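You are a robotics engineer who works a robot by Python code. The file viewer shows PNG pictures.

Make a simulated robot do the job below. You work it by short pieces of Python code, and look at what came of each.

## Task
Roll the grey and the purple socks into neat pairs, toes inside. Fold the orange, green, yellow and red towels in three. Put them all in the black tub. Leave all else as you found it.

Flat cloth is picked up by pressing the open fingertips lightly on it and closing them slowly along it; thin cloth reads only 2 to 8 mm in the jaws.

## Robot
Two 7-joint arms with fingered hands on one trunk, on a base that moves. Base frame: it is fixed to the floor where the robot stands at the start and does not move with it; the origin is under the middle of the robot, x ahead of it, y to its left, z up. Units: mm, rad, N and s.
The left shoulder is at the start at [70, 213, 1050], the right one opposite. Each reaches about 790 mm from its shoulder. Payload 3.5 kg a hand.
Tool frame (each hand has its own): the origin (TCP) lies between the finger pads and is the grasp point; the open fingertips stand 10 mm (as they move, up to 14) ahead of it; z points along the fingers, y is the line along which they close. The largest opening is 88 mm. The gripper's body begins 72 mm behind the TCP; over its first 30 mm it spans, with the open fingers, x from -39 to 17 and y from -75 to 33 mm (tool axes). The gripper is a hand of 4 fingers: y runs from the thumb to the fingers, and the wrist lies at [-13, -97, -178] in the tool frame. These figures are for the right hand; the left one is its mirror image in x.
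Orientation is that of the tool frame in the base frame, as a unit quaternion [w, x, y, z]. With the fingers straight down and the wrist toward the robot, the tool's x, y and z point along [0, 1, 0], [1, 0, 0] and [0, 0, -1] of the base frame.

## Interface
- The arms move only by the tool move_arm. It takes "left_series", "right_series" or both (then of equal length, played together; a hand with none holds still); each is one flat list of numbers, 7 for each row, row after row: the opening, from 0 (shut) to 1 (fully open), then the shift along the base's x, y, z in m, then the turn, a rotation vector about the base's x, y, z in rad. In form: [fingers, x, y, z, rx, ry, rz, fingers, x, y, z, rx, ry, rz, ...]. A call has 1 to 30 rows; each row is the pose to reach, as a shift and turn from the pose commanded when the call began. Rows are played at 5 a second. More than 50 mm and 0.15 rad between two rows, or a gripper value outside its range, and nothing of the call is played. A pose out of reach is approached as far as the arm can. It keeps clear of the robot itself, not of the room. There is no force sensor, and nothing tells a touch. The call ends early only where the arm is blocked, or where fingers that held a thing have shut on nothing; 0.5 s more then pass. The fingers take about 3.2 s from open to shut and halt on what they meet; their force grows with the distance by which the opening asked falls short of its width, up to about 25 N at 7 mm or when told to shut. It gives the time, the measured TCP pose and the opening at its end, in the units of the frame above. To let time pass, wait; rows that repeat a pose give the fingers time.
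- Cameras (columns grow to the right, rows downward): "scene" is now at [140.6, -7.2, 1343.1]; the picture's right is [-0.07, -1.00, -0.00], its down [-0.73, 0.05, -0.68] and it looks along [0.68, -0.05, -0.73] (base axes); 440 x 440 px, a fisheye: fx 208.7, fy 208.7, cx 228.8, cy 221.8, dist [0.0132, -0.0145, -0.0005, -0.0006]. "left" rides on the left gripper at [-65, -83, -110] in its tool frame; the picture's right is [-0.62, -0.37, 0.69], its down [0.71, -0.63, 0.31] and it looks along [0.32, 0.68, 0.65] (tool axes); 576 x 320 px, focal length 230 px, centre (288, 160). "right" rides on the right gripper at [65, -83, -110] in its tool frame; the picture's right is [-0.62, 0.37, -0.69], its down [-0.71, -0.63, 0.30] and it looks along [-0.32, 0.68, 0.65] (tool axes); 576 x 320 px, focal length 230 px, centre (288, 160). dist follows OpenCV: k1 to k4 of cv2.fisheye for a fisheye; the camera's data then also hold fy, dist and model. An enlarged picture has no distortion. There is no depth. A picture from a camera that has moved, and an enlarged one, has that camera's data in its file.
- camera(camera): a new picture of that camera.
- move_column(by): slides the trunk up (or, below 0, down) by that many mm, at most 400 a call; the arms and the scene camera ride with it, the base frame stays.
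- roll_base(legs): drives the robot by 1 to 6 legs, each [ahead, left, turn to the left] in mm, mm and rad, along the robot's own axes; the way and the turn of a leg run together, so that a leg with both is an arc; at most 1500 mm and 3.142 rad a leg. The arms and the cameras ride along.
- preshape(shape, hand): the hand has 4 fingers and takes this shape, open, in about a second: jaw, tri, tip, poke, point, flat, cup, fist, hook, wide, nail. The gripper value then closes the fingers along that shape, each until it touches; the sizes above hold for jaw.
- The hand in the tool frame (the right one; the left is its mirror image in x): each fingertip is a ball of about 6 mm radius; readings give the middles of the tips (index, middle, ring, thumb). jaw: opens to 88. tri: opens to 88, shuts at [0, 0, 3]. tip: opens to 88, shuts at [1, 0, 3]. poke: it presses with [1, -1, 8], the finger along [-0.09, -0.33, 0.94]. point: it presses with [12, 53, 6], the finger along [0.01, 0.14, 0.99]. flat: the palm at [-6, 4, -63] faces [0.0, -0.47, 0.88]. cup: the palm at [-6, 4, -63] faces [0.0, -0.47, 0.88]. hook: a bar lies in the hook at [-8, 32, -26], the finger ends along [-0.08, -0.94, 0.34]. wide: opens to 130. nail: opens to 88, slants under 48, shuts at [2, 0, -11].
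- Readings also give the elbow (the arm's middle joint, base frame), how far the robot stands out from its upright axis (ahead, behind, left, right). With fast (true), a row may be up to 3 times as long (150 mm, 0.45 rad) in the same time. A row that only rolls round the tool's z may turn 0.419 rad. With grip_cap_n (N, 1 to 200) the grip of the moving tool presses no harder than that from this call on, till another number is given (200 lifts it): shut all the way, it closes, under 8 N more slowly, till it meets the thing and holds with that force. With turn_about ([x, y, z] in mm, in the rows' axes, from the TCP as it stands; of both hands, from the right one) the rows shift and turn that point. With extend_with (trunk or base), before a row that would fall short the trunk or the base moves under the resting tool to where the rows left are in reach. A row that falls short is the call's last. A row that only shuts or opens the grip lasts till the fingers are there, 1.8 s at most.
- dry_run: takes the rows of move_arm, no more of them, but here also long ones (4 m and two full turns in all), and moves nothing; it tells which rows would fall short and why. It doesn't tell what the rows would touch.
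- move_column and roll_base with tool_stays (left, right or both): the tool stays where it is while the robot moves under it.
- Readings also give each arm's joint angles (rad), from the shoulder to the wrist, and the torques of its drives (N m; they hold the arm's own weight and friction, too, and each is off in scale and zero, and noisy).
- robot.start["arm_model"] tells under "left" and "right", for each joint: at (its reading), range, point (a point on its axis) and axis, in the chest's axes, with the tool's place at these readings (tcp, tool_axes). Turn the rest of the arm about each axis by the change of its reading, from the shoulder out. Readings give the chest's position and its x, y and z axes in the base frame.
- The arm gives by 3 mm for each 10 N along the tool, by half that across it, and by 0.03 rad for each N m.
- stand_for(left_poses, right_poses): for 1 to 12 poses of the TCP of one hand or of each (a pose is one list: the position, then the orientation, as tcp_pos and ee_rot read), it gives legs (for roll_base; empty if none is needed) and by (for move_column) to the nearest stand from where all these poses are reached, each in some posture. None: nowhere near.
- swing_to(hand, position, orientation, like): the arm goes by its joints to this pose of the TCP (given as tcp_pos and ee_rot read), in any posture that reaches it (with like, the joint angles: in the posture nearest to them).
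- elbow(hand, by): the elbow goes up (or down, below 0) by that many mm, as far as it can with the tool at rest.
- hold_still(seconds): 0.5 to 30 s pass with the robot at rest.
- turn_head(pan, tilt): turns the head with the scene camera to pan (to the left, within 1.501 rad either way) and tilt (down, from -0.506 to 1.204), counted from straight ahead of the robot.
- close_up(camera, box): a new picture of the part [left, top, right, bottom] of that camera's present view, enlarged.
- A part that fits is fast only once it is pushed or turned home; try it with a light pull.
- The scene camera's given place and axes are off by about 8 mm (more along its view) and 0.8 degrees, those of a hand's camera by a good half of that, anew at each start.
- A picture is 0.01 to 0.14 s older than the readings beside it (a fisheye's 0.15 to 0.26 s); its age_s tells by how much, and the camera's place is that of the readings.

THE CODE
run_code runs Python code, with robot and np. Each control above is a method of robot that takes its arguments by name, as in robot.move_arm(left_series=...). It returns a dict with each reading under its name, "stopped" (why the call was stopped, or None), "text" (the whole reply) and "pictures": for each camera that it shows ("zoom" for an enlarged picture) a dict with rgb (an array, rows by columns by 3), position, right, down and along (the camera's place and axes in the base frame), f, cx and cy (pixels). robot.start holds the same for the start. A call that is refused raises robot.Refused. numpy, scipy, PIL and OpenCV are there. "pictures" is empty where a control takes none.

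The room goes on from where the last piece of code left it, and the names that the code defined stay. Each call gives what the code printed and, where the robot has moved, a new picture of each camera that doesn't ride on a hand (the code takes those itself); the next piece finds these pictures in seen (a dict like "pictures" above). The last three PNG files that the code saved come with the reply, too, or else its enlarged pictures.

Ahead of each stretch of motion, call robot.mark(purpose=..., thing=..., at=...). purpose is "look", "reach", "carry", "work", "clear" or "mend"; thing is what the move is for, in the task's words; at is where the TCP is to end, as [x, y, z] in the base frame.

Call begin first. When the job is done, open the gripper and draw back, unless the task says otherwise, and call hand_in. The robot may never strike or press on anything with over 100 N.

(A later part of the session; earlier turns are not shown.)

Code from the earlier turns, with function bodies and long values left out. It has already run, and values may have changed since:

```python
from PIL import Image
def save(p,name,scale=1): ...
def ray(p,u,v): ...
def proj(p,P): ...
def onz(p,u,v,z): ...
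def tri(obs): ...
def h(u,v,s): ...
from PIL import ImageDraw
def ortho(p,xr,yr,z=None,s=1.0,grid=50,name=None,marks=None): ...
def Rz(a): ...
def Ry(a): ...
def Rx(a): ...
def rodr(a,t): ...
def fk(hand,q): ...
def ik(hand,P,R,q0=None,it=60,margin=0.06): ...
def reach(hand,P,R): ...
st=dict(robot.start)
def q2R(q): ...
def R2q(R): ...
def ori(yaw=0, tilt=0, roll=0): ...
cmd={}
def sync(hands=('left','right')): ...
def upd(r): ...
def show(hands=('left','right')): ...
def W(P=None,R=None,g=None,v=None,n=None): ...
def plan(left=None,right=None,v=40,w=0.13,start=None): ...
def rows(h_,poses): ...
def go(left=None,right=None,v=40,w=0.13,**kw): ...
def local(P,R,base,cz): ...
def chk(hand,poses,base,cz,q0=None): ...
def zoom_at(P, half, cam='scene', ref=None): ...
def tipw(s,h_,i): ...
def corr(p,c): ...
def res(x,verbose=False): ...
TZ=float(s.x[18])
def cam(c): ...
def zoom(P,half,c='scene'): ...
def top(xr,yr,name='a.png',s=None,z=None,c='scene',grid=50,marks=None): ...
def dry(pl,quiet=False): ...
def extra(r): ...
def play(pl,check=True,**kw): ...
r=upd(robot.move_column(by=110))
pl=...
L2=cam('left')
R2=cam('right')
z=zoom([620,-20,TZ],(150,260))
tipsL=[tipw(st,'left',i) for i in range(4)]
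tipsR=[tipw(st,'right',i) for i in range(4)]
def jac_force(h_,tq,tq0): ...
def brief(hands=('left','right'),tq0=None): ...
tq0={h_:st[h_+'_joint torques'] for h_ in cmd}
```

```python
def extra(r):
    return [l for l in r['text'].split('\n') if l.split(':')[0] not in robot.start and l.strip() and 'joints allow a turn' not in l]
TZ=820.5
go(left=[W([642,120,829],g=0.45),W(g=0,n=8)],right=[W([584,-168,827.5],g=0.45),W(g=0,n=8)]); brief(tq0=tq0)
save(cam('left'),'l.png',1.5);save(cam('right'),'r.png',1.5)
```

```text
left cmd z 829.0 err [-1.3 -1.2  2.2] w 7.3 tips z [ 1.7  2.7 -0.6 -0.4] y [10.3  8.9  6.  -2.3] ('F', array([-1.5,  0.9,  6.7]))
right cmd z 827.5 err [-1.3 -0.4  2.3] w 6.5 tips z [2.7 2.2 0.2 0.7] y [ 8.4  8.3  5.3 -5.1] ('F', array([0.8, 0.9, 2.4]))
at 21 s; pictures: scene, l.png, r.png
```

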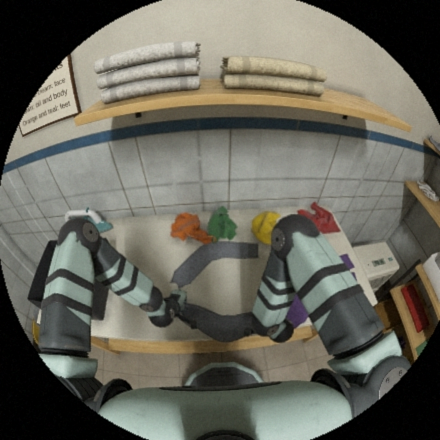

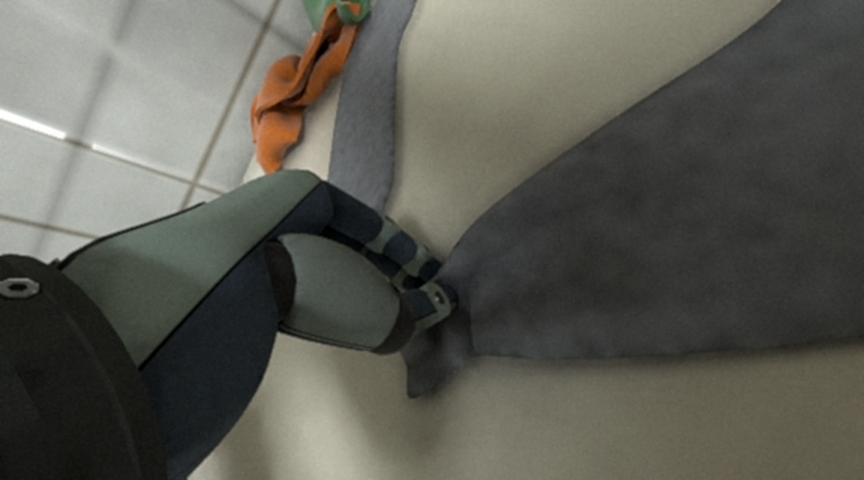

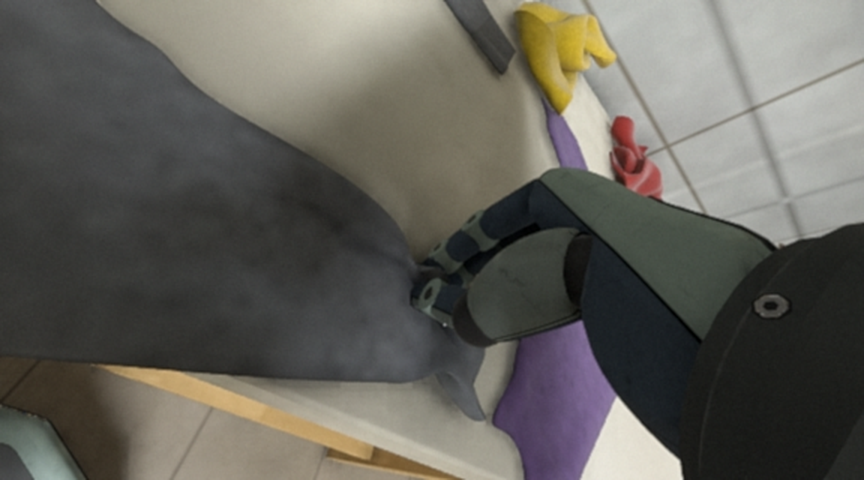

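```python
def mirror_fit(A,B,flip=True):
    A=np.array(A,float);B=np.array(B,float);ca=A.mean(0);cb=B.mean(0)
    U,S,Vt=np.linalg.svd((B-cb).T@(A-ca)); D=np.eye(2)
    if (np.linalg.det(U@Vt)>0)==flip: D[1,1]=-1
    M=U@D@Vt; print('fit res',np.linalg.norm((A-ca)@M.T+cb-B,axis=1).round(1))
    return lambda p:(np.array(p,float)-ca)@M.T+cb
T=mirror_fit([(681,149),(646,178),(624,-197),(546,-222)],[(719,145),(748,179),(841,-185),(917,-195)])
gl,gr,heel=T((613,124)),T((555,-163)),T((490,-15)); print(gl,gr,heel,T((582,-30)))
u=(gl-gr)/np.linalg.norm(gl-gr); nrm=np.array([u[1],-u[0]]); yawF=np.arctan2(nrm[1],nrm[0]); dh=(heel-gl)@nrm; print(nrm,yawF,dh,np.linalg.norm(gl-gr))
robot.mark(purpose='carry',thing='near grey sock',at=[*gl,832])
def pair(c,yaw,half,z):
    uu=np.array([-np.sin(yaw),np.cos(yaw)]); return np.r_[c+uu*half,z],np.r_[c-uu*half,z]
c0=(cmd['left'][0][:2]+cmd['right'][0][:2])/2
a1,b1=pair(c0+[8,0],-.19,146,870); a2,b2=pair(c0+[50,0],-.1,145,950); a3,b3=pair(np.array([790,5]),.1,145,985)
pl=plan(left=[W(a1,ori(-.19,.05),v=20),W(a2,ori(-.1,.15),v=30),W(a3,ori(.1,.25),v=35)],right=[W(b1,ori(-.19,.05),v=20),W(b2,ori(-.1,.15),v=30),W(b3,ori(.1,.25),v=35)])
play(pl); brief()
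save(cam('left'),'l.png',1.5);save(cam('right'),'r.png',1.5); save(zoom([820,0,900],(200,240)),'a.png',2)
```

```text
fit res [0.3 0.6 2.6 2.7]
[790.36386553 132.57146118] [ 899.98906192 -138.93418576] [936.75891093  18.47286048] [849.0672567  -13.13684972]
[0.92726711 0.37440046] 0.3837501236098896 93.02874222123332 292.80198086761635
left cmd z 985.0 err [-1.  -0.9  1.8] w 7.3 tips z [ 2.5  2.7 -0.6 -0.4] y [ 9.8  8.9  6.  -2.3] 
right cmd z 985.0 err [-1.1 -0.6  1. ] w 1.2 tips z [ 4.   3.   0.5 -0.9] y [6.7 5.5 0.8 2.2]
at 25 s; pictures: scene, l.png, r.png, a.png
```

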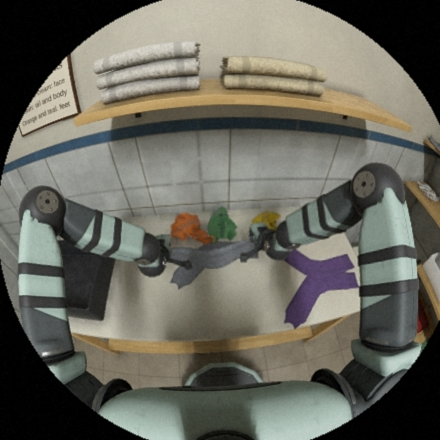

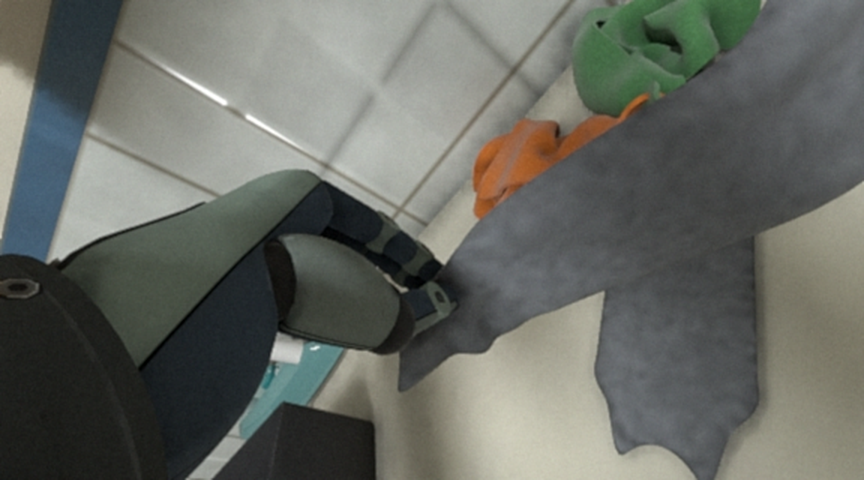

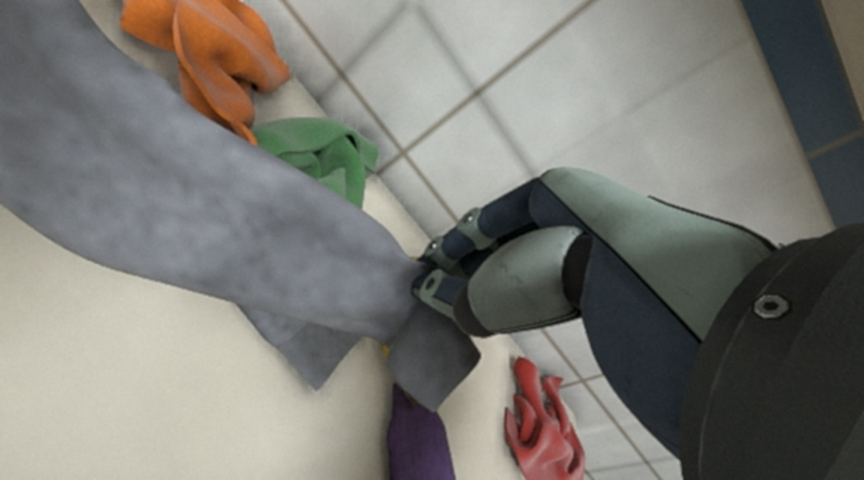

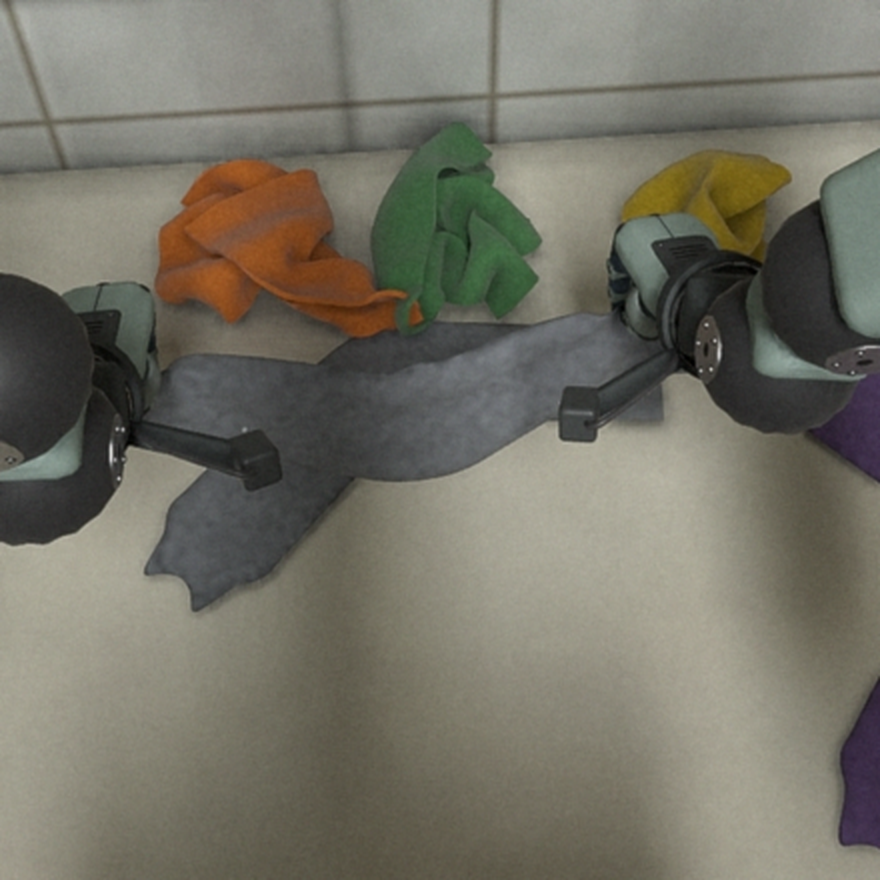

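```python
zs=zoom([820,0,900],(200,240)); Lc=cam('left');Rc=cam('right')
def epi(p,uv,s,others,zs_,names):
    for q,nm in zip(others,names):
        I=Image.fromarray(q['rgb'].astype(np.uint8)); k=1000/I.width; I=I.resize((1000,int(I.height*k)),Image.LANCZOS); d=ImageDraw.Draw(I)
        for uv_ in uv:
          for z in zs_:
            u,v=proj(q,onz(p,*h(*uv_,s),z))
            if np.isfinite(u): u=(u+.5)*k;v=(v+.5)*k; d.ellipse([u-2,v-2,u+2,v+2],fill=(255,0,0)); d.text((u+3,v),str(z),fill=(255,0,0))
        I.save(nm)
epi(zs,[(410,481),(390,372)],2,[Lc,Rc],range(860,1000,20),['l.png','r.png'])
for z in (880,900,920,940): print(onz(zs,*h(410,481,2),z),onz(zs,*h(390,372,2),z))
print(cmd['left'][0],cmd['right'][0])
```

```text
[766.06126364   1.6197789  880.        ] [852.21546292  12.50614687 880.        ]
[754.26970827   1.30257784 900.        ] [837.84638024  11.86325175 900.        ]
[742.47815289   0.98537677 920.        ] [823.47729755  11.22035663 920.        ]
[7.30686598e+02 6.68175709e-01 9.40000000e+02] [809.10821487  10.5774615  940.        ]
[775.52415459 149.27560397 985.        ] [ 804.47584541 -139.27560397  985.        ]
at 25 s; pictures: l.png, r.png
```

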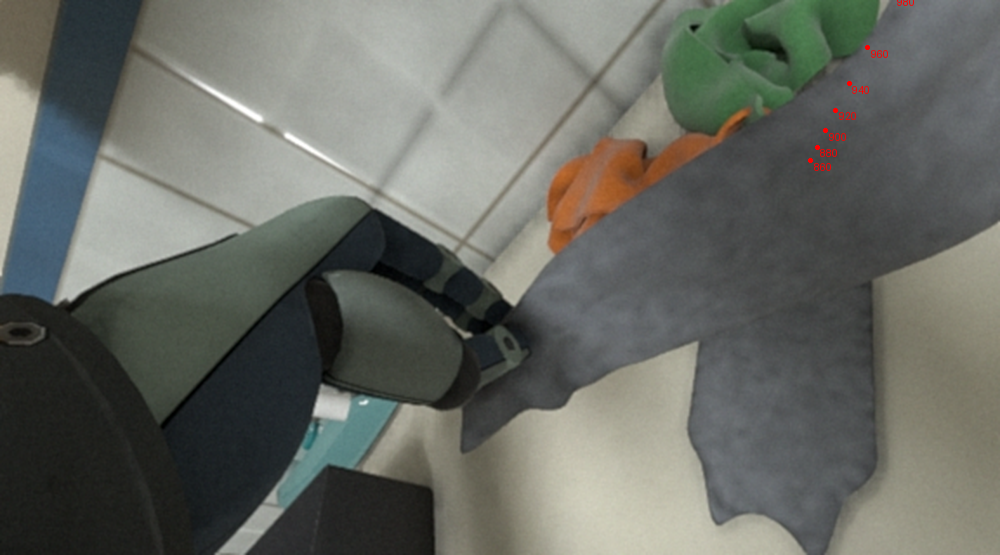

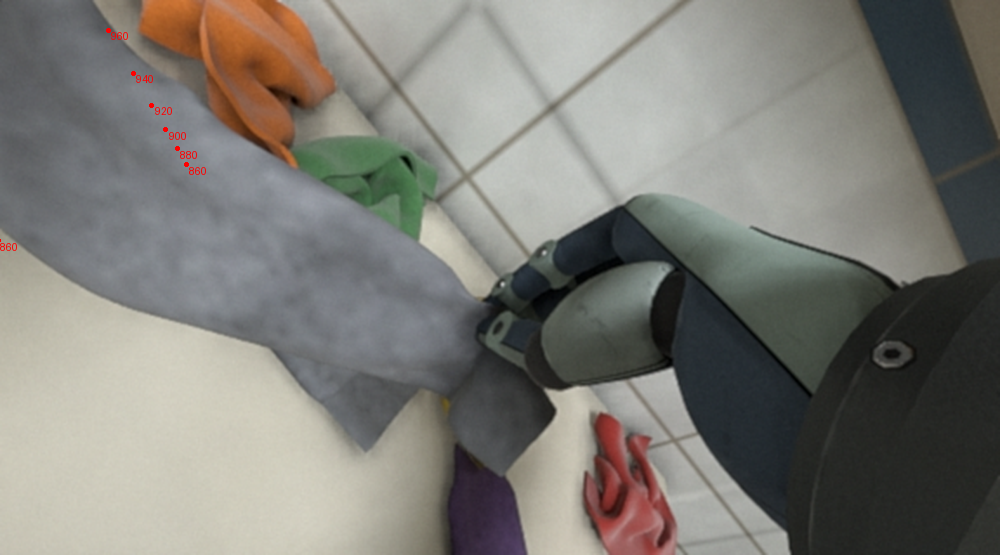

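```python
cF=(gl+gr)/2
a4,b4=pair(cF+nrm*65,yawF,144,955)
pl=plan(left=[W(a4,ori(yawF,.8),v=30)],right=[W(b4,ori(yawF,.8),v=30)])
play(pl); brief()
zs=zoom([900,0,880],(150,220)); Lc=cam('left');Rc=cam('right')
save(Lc,'l.png',1.5);save(Rc,'r.png',1.5); save(zs,'a.png',2)
```

```text
left cmd z 955.0 err [-0.7 -0.4  0.8] w 7.3 tips z [ 2.5  2.7 -0.6 -0.4] y [ 9.8  8.9  6.  -2.3] 
right cmd z 955.0 err [-0.9 -1.  -1. ] w 1.2 tips z [4.  3.  0.5 0.3] y [6.7 5.5 0.8 2. ]
at 28 s; pictures: scene, l.png, r.png, a.png
```

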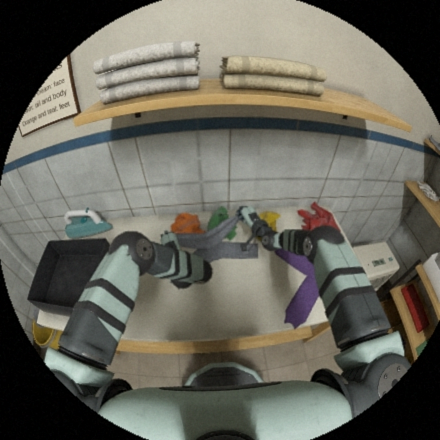

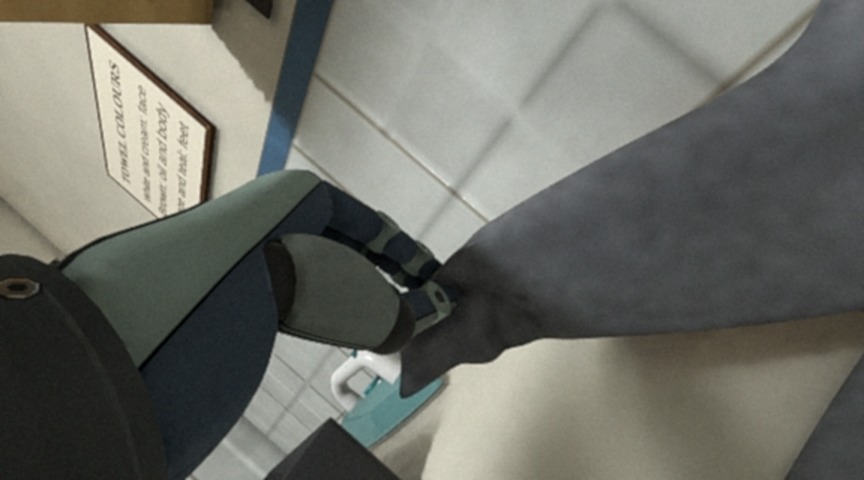

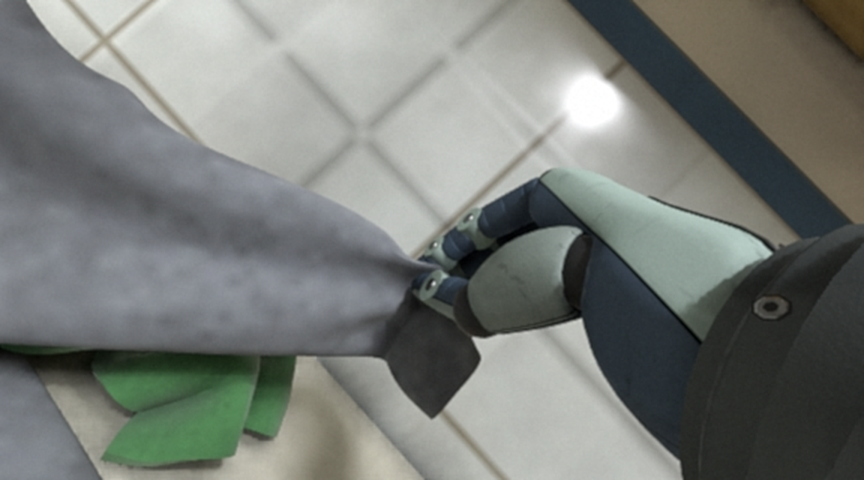

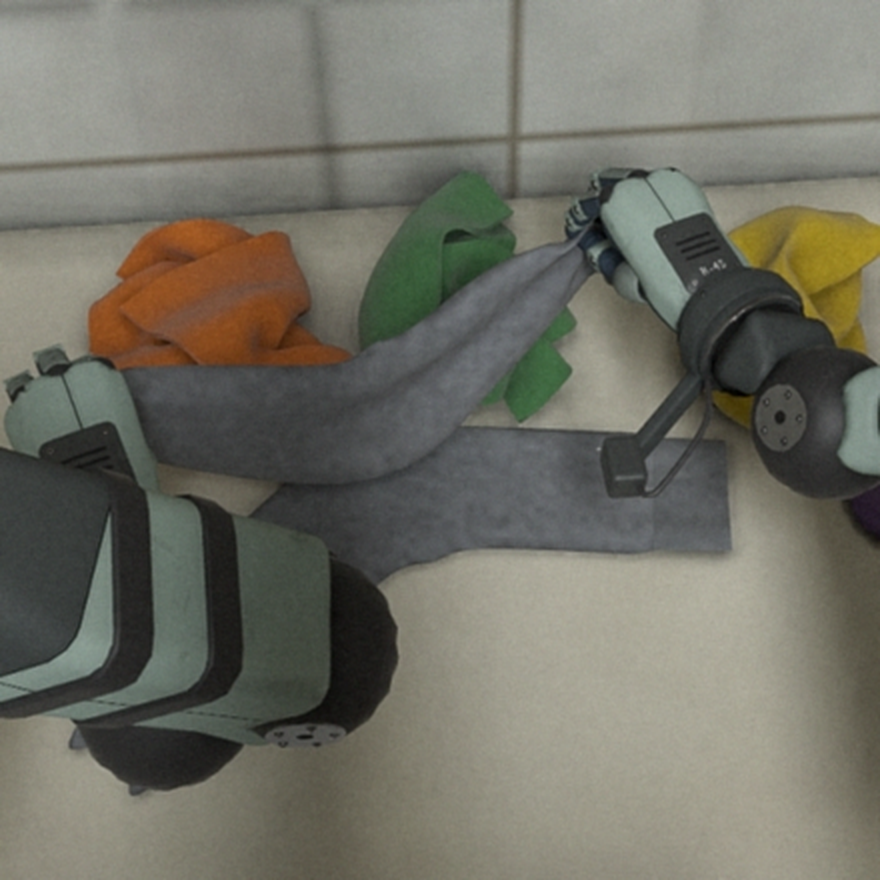

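```python
epi(zs,[(385,477),(355,357)],2,[Lc,Rc],range(830,960,15),['l.png','r.png'])
for z in (830,850,870,890,910,930): print(onz(zs,*h(385,477,2),z).round(),onz(zs,*h(355,357,2),z).round())
print(cmd['left'][0],cmd['right'][0])
```

```text
[897.  13. 830.] [991.  29. 830.]
[882.  12. 850.] [974.  28. 850.]
[868.  11. 870.] [957.  27. 870.]
[853.  11. 890.] [939.  26. 890.]
[838.  10. 910.] [922.  25. 910.]
[824.  10. 930.] [905.  24. 930.]
[851.53515968 154.68113163 955.        ] [ 959.36249222 -112.37179638  955.        ]
at 28 s; pictures: l.png, r.png
```

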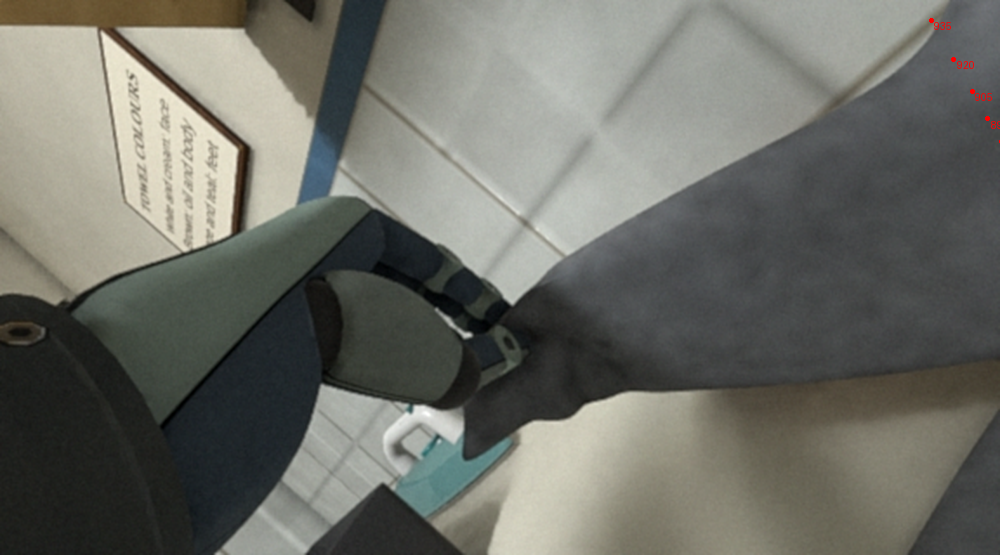

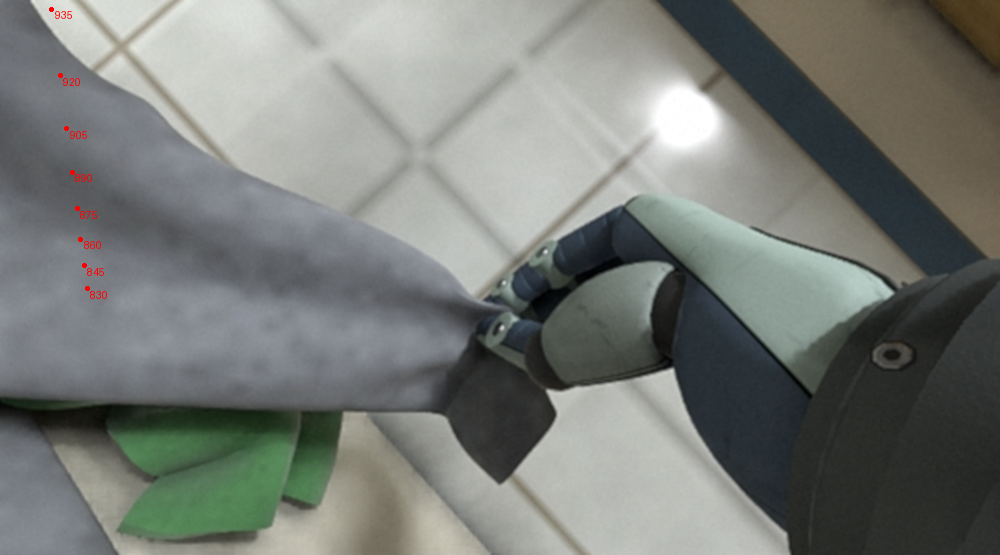

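```python
def arc(seq,c,n_,yaw,half,v=20):
    Ls=[];Rs=[]
    for off,z,t in seq:
        a,b=pair(c+n_*off,yaw,half,z); Ls.append(W(a,ori(yaw,t),v=v)); Rs.append(W(b,ori(yaw,t),v=v))
    return Ls,Rs
Ls,Rs=arc([(105,955,.8),(108,932,.8),(80,922,.8),(45,900,.75)],cF,nrm,yawF,144,v=15)
go(Ls,Rs); brief()
zs=zoom([880,0,860],(150,220)); Lc=cam('left');Rc=cam('right')
save(Lc,'l.png',1.5);save(Rc,'r.png',1.5); save(zs,'a.png',2)
```

```text
left cmd z 900.0 err [-1.7 -0.1  1.7] w 7.3 tips z [ 2.5  2.7 -0.6 -0.4] y [ 9.8  8.9  6.  -2.3] 
right cmd z 900.0 err [-1.2 -1.1 -0.1] w 1.2 tips z [4.  3.  0.5 0.3] y [6.7 5.5 0.8 2. ]
at 32 s; pictures: scene, l.png, r.png, a.png
```

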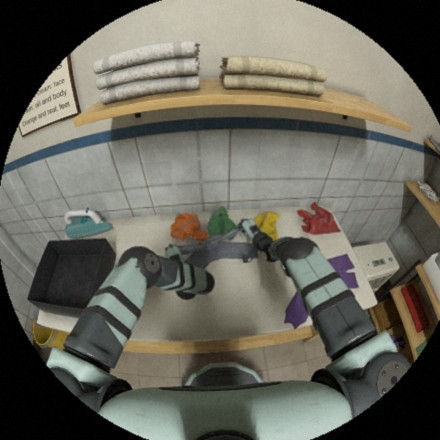

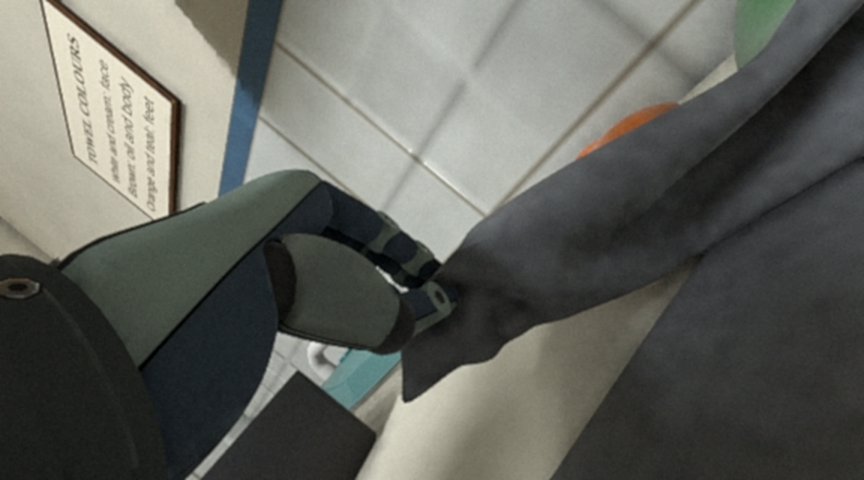

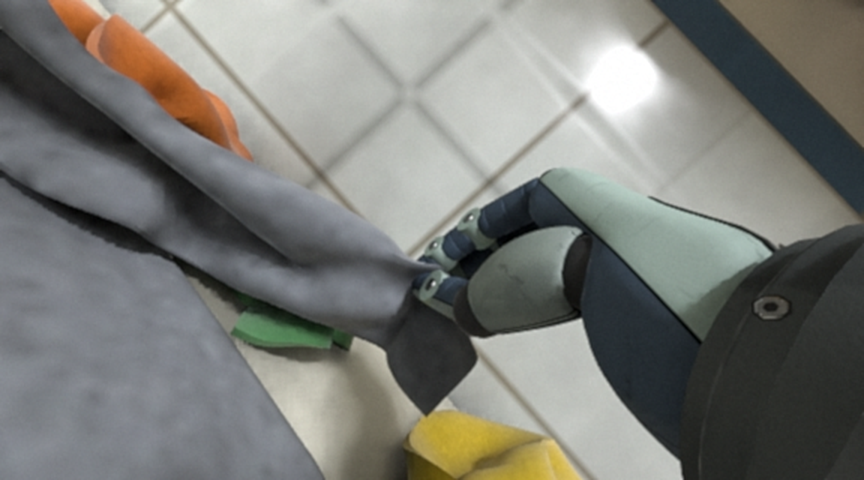

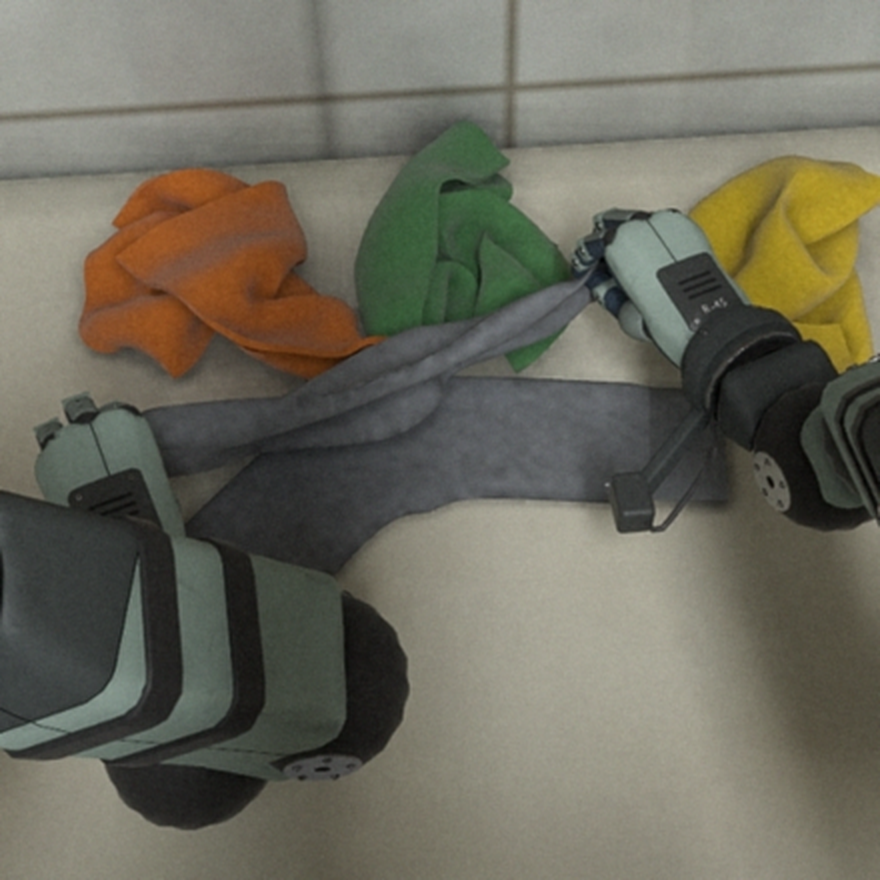

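```python
Ls,Rs=arc([(25,918,.75),(-5,905,.7)],cF,nrm,yawF,147,v=12)
go(Ls,Rs); brief()
zs=zoom([860,0,860],(150,220)); Lc=cam('left');Rc=cam('right')
save(Lc,'l.png',1.5);save(Rc,'r.png',1.5); save(zs,'a.png',2)
```

```text
left cmd z 905.0 err [-1.4 -0.6  1.8] w 7.3 tips z [ 2.5  2.7 -0.6 -0.4] y [ 9.8  8.9  6.  -2.3] 
right cmd z 905.0 err [-0.8 -0.2  1.4] w 1.2 tips z [4.  3.  0.5 0.3] y [6.7 5.5 0.8 2. ]
at 36 s; pictures: scene, l.png, r.png, a.png
```

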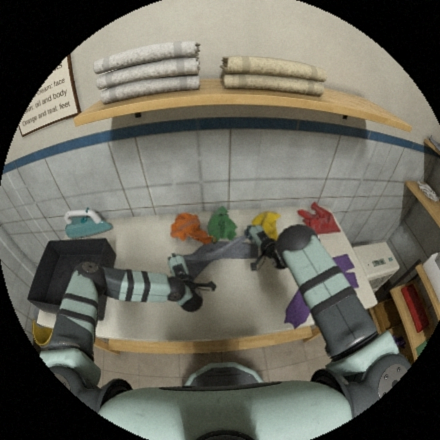

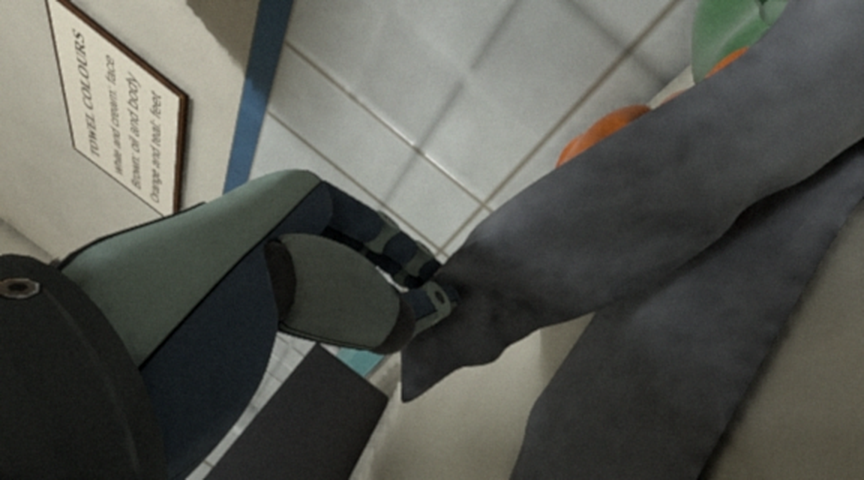

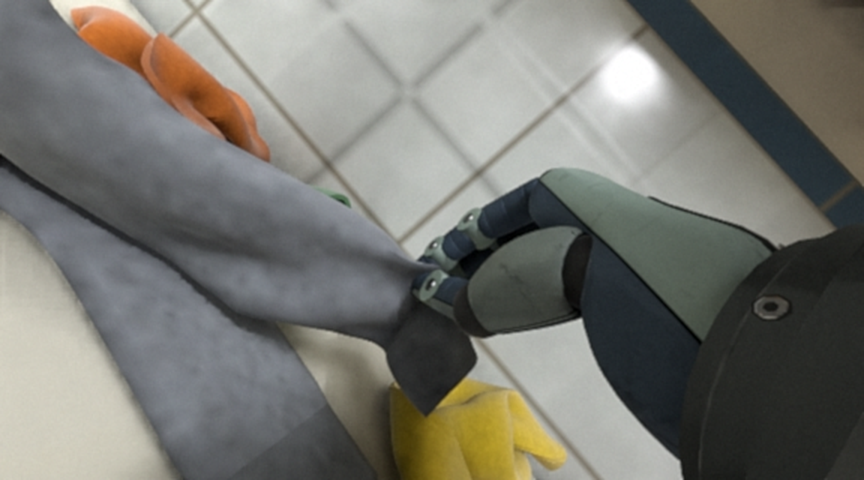

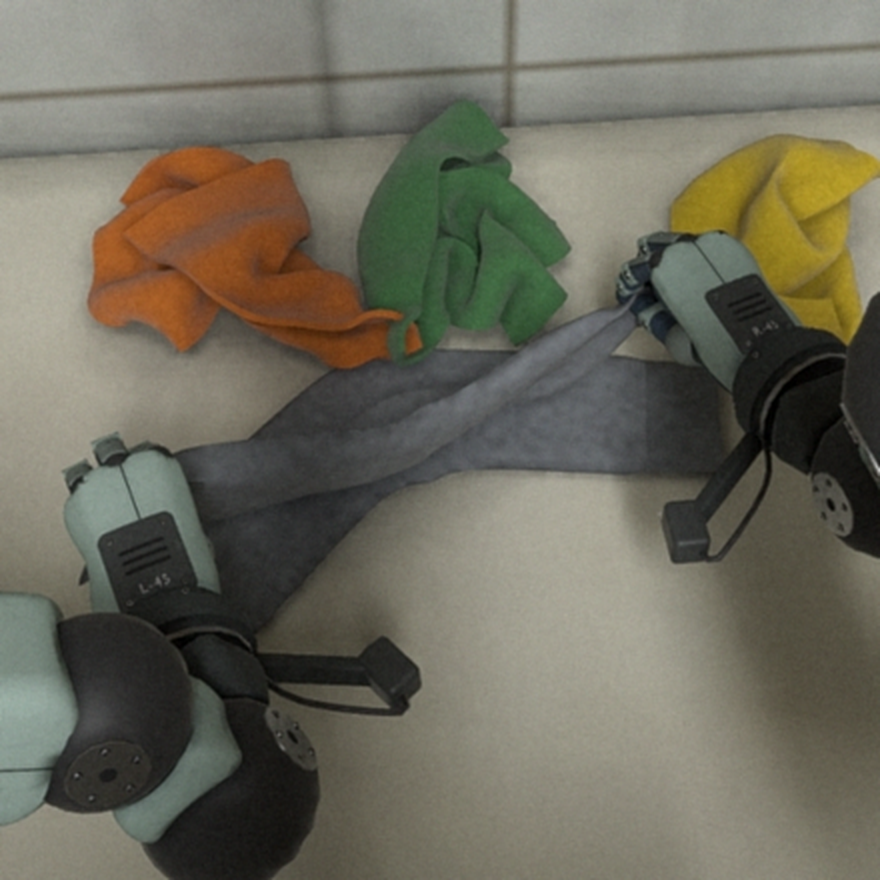

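```python
Ls,Rs=arc([(-8,875,.6),(-3,842,.5)],cF,nrm,yawF,146,v=12)
go(Ls,Rs); brief()
zs=zoom([850,0,830],(150,220)); Lc=cam('left');Rc=cam('right')
Fc=[(719,145),(748,179),(841,-185),(917,-195),(937,18),(849,-13),(740,100),(797,167)]
save(Lc,'l.png',1.5);save(Rc,'r.png',1.5); ortho(zs,(680,1000),(-250,230),s=2,name='a.png',marks=Fc);
```

```text
left cmd z 842.0 err [-1.8 -0.4  1. ] w 6.5 tips z [ 2.5  2.7  0.  -0.4] y [ 9.8  8.9  4.7 -2.3] 
right cmd z 842.0 err [-1.4 -0.9  0.9] w 1.2 tips z [ 3.8  3.   0.5 -0.6] y [9.4 5.5 0.8 1.7]
at 38 s; pictures: scene, l.png, r.png, a.png
```

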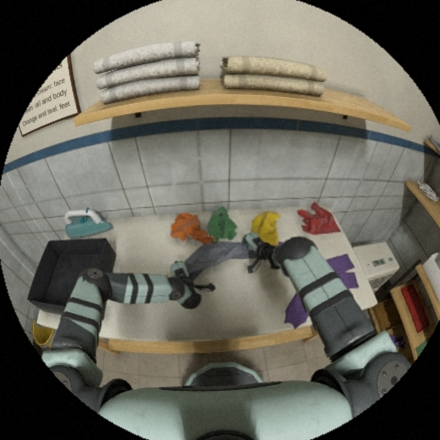

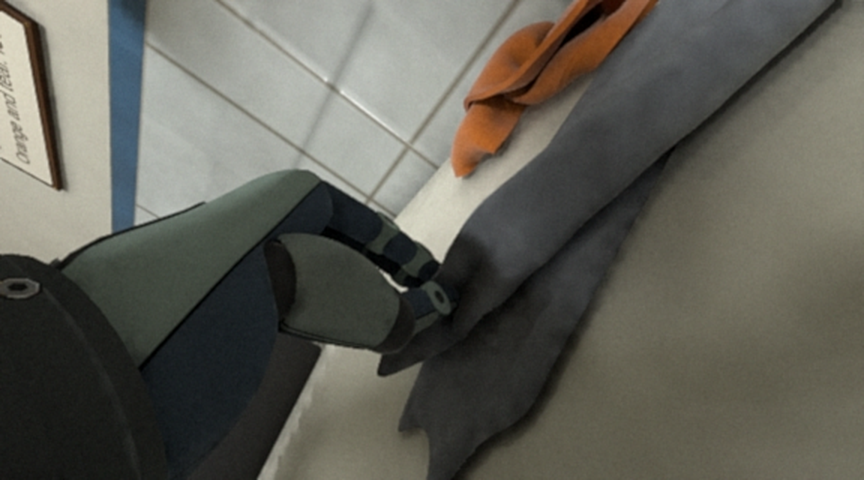

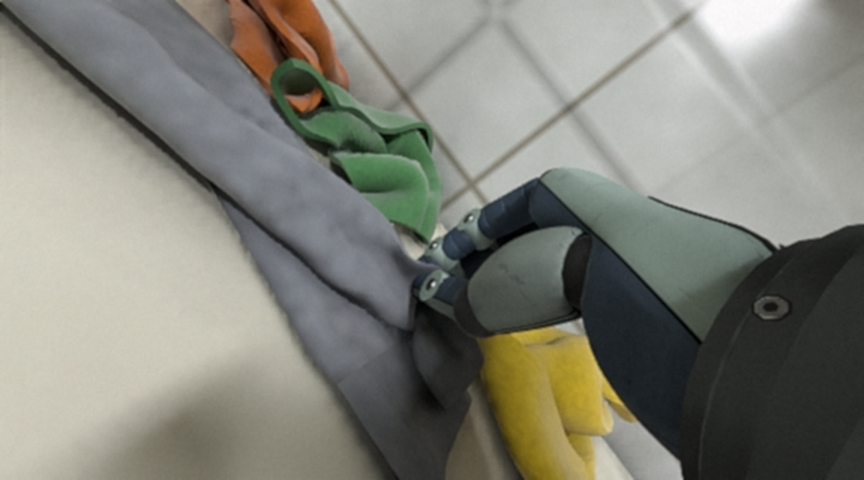

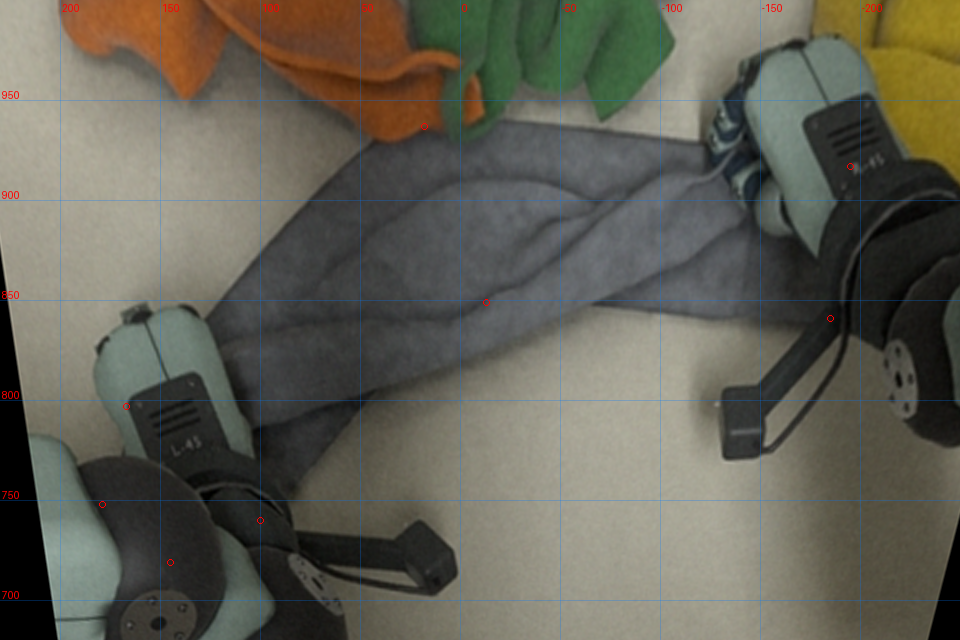

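```python
robot.mark(purpose='mend',thing='near grey sock',at=[*gl,850])
Ls,Rs=arc([(-12,880,.65),(15,925,.85),(60,950,.95),(85,950,.95)],cF,nrm,yawF,147,v=18)
go(Ls,Rs); brief()
zs=zoom([900,0,860],(150,220)); Lc=cam('left');Rc=cam('right')
save(Lc,'l.png',1.5);save(Rc,'r.png',1.5); save(zs,'a.png',2)
```

```text
left cmd z 950.0 err [-1.9 -0.7  1.3] w 6.3 tips z [ 2.5  2.7  0.  -0.4] y [ 9.8  8.9  4.7 -2.3] 
right cmd z 950.0 err [-0.3 -0.4  1. ] w 1.1 tips z [3.8 3.  0.5 0.1] y [9.4 5.5 0.8 1.2]
at 42 s; pictures: scene, l.png, r.png, a.png
```

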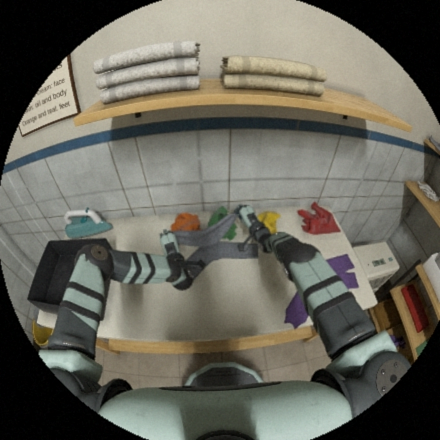

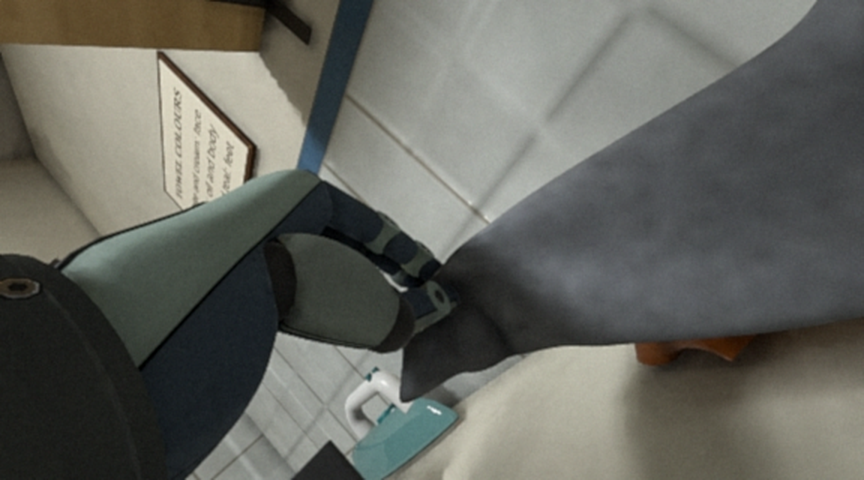

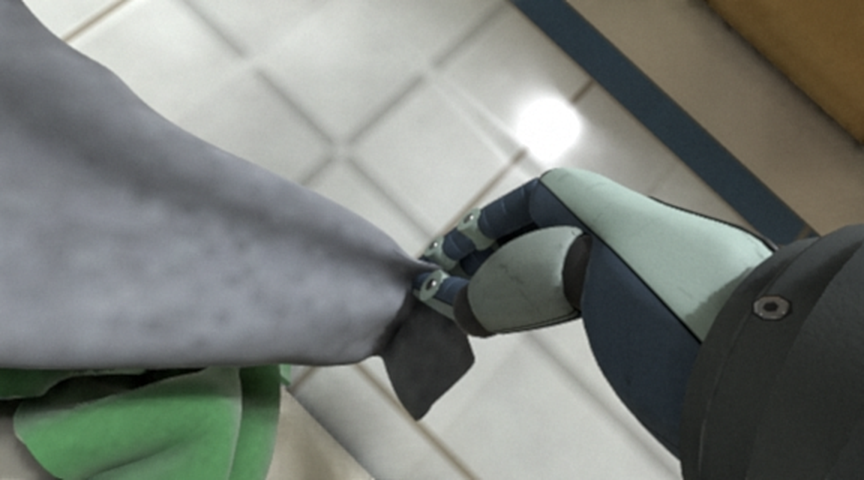

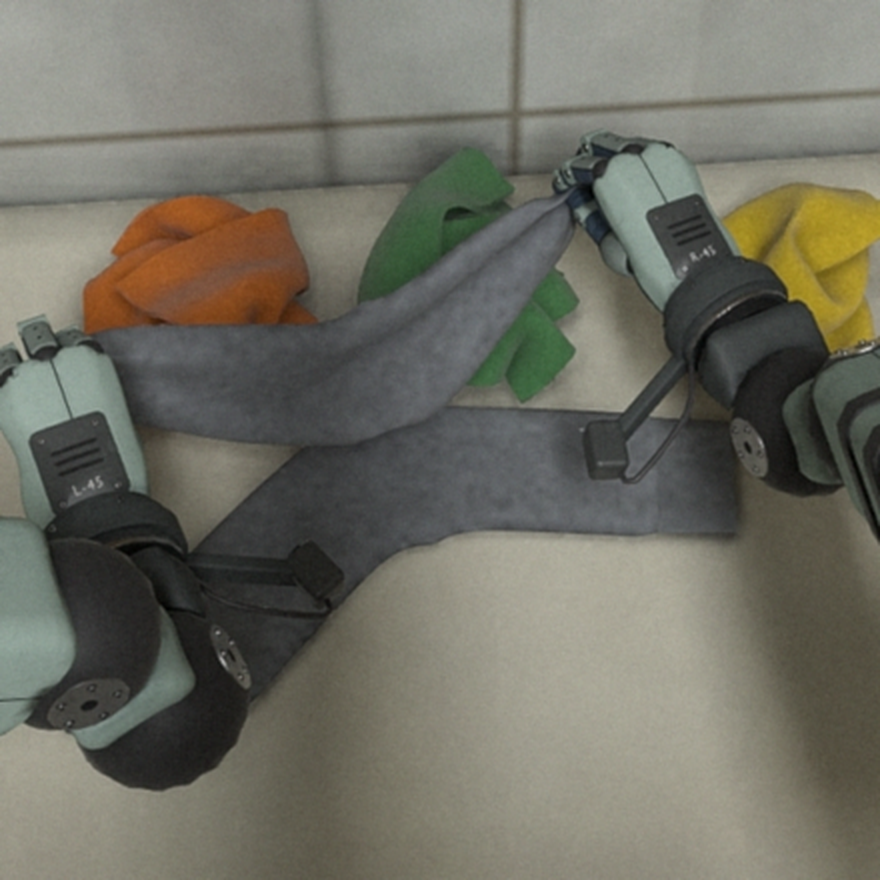

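```python
robot.mark(purpose='carry',thing='near grey sock',at=[660,115,840])
cN=cF+np.array([-120,-9.])
Ls=[];Rs=[]
for c,z,t in [(cF+nrm*55,935,.9),(cF+nrm*0,915,.8),(cF-nrm*45+[0,10],890,.7),(cN+nrm*30,858,.6),(cN+nrm*10,841,.5),(cN-nrm*20,839,.5)]:
    a,b=pair(c,yawF,146,z); Ls.append(W(a,ori(yawF,t),v=15)); Rs.append(W(b,ori(yawF,t),v=15))
go(Ls,Rs); brief()
zs=zoom([750,0,830],(170,220)); Lc=cam('left');Rc=cam('right')
save(Lc,'l.png',1.5);save(Rc,'r.png',1.5); ortho(zs,(580,960),(-270,230),s=2,name='a.png');
```

```text
left cmd z 839.0 err [-1.9 -0.1  1.5] w 6.3 tips z [ 2.5  2.7  0.  -0.4] y [ 9.8  8.9  4.7 -2.3] 
right cmd z 839.0 err [-1.3 -0.4  1.6] w 1.3 tips z [ 3.8  3.2  0.5 -1.2] y [9.4 7.2 0.8 2.3]
at 46 s; pictures: scene, l.png, r.png, a.png
```

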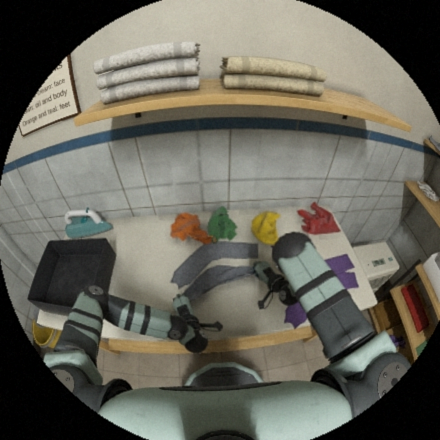

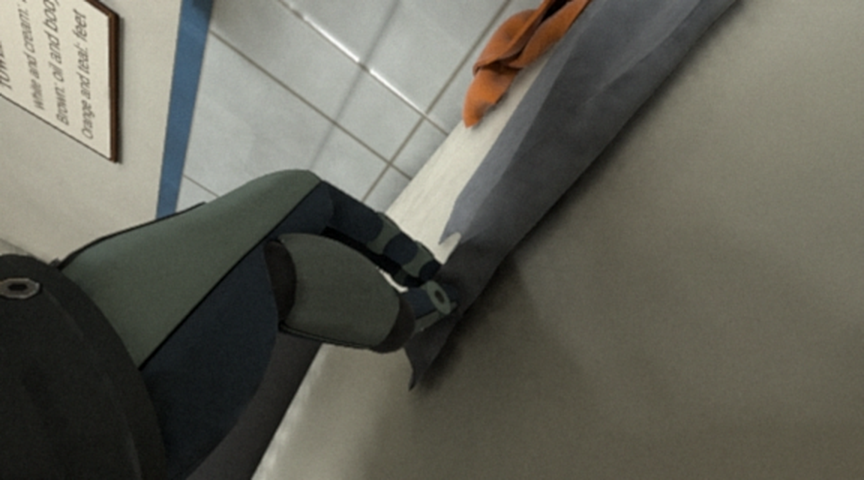

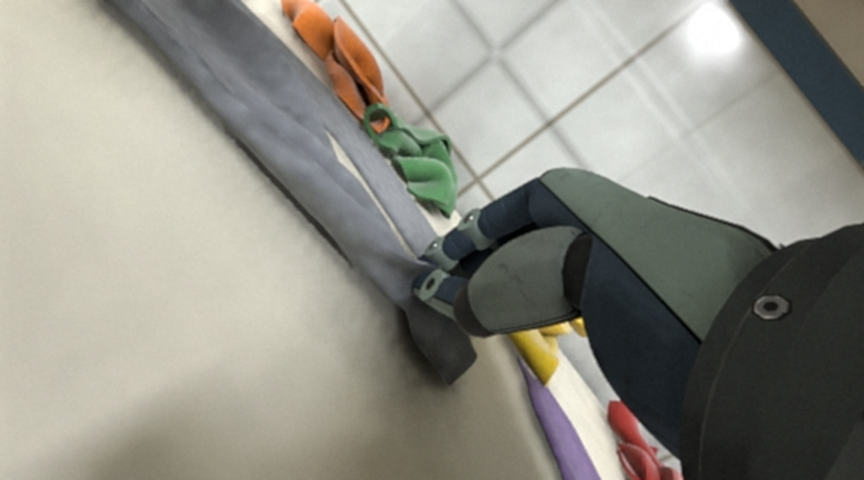

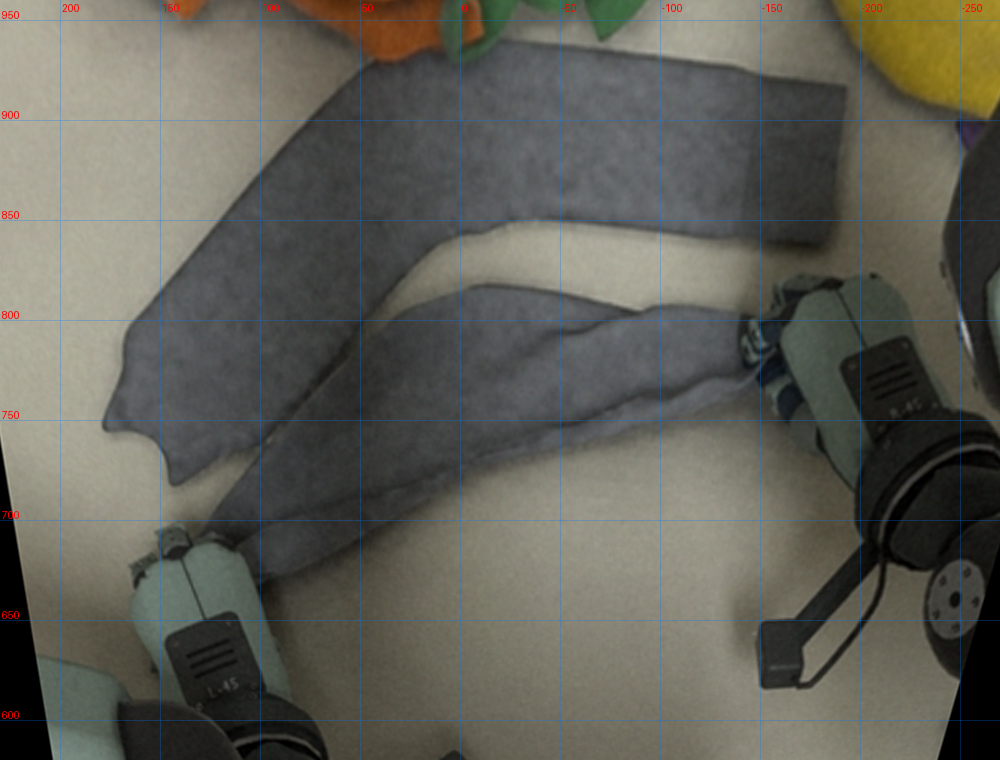

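```python
Ls=[];Rs=[]
for c,z,t,g,n in [(cN+nrm*0,895,1.05,0,1),(cN-nrm*12,893,1.05,0.15,2),(cN-nrm*35,890,1.05,0.45,4),(cN-nrm*45,935,.8,0.6,3)]:
    a,b=pair(c,yawF,146,z); Ls.append(W(a,ori(yawF,t),g,v=15,n=n)); Rs.append(W(b,ori(yawF,t),g,v=15,n=n))
pl=plan(Ls,Rs)
if dry(pl):
    robot.mark(purpose='clear',thing='near grey sock',at=list(Ls[-1]['P']))
    play(pl); brief()
    zs=zoom([750,0,830],(170,220)); Lc=cam('left');Rc=cam('right')
    save(Lc,'l.png',1.5);save(Rc,'r.png',1.5); ortho(zs,(580,960),(-270,230),s=2,name='a.png');
```

```text
DRY: left hand would fall short: row 2, 3, 4, 5, 6, 7, 8, 9, 10, 11, 12, 13, 14, 15 (row 2: joint 6 at its end (1 is at the shoulder); short by 6.0 mm and 0.052 rad; the last pose is in reach with the trunk moved by -750.0 mm; with extend_with the robot looks for a place from which the rows are in reach)
at 46 s; pictures: scene
```

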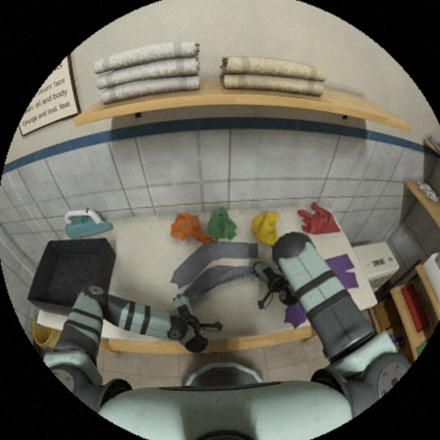

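```python
show()
base=st['robot x, y, heading']
for cz in (1260,1200,1150,1100,1050):
  for t in (.8,1.05):
    o=[]
    for h_,k in (('left',0),('right',1)):
        ps=[(cmd[h_][0],cmd[h_][1])]+[(pair(c,yawF,146,z)[k],ori(yawF,t)) for c,z in [(cN,895),(cN-nrm*35,890)]]
        o.append(chk(h_,ps,base,cz))
    print(cz,t,o)
```

```text
left tcp [650.1 115.6 840.5] err [-1.9 -0.1  1.5] rot err [-0.001 -0.002 -0.004] w 6.3 
   q [1.019, 0.421, 1.098, 1.887, 0.38, 1.892, -0.531] tq [9.85, -0.35, 3.94, 3.02, -0.17, 0.51, 0.06]
right tcp [ 760.  -155.5  840.6] err [-1.3 -0.4  1.6] rot err [ 0.002 -0.004  0.001] w 1.3 
   q [1.496, -0.213, -0.492, 1.593, -0.963, 1.201, -0.532] tq [12.99, 0.69, -3.04, 0.37, -0.2, 0.41, -0.02]
t 46.4 base [227.9, -1.1, -0.005] chest [231.5, -0.2, 1259.8] stopped None
1260 0.8 [[0.0, 0.139, 0.221], [0.001, 0.007, 0.086]]
1260 1.05 [[0.0, 0.279, 0.355], [0.001, 0.01, 0.002]]
1200 0.8 [[0.009, 0.182, 0.267], [0.0, 0.081, 0.167]]
1200 1.05 [[0.009, 0.345, 0.439], [0.0, 0.127, 0.032]]
1150 0.8 [[0.051, 0.204, 0.285], [0.0, 0.106, 0.189]]
1150 1.05 [[0.051, 0.36, 0.446], [0.0, 0.208, 0.037]]
1100 0.8 [[0.088, 0.183, 0.259], [0.0, 0.001, 0.0]]
1100 1.05 [[0.088, 0.338, 0.406], [0.0, 0.0, 0.0]]
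1050 0.8 [[0.126, 0.186, 0.268], [0.0, 0.0, 0.0]]
1050 1.05 [[0.126, 0.287, 0.366], [0.0, 0.0, 0.0]]
at 46 s; pictures: none, as the robot has not moved
```

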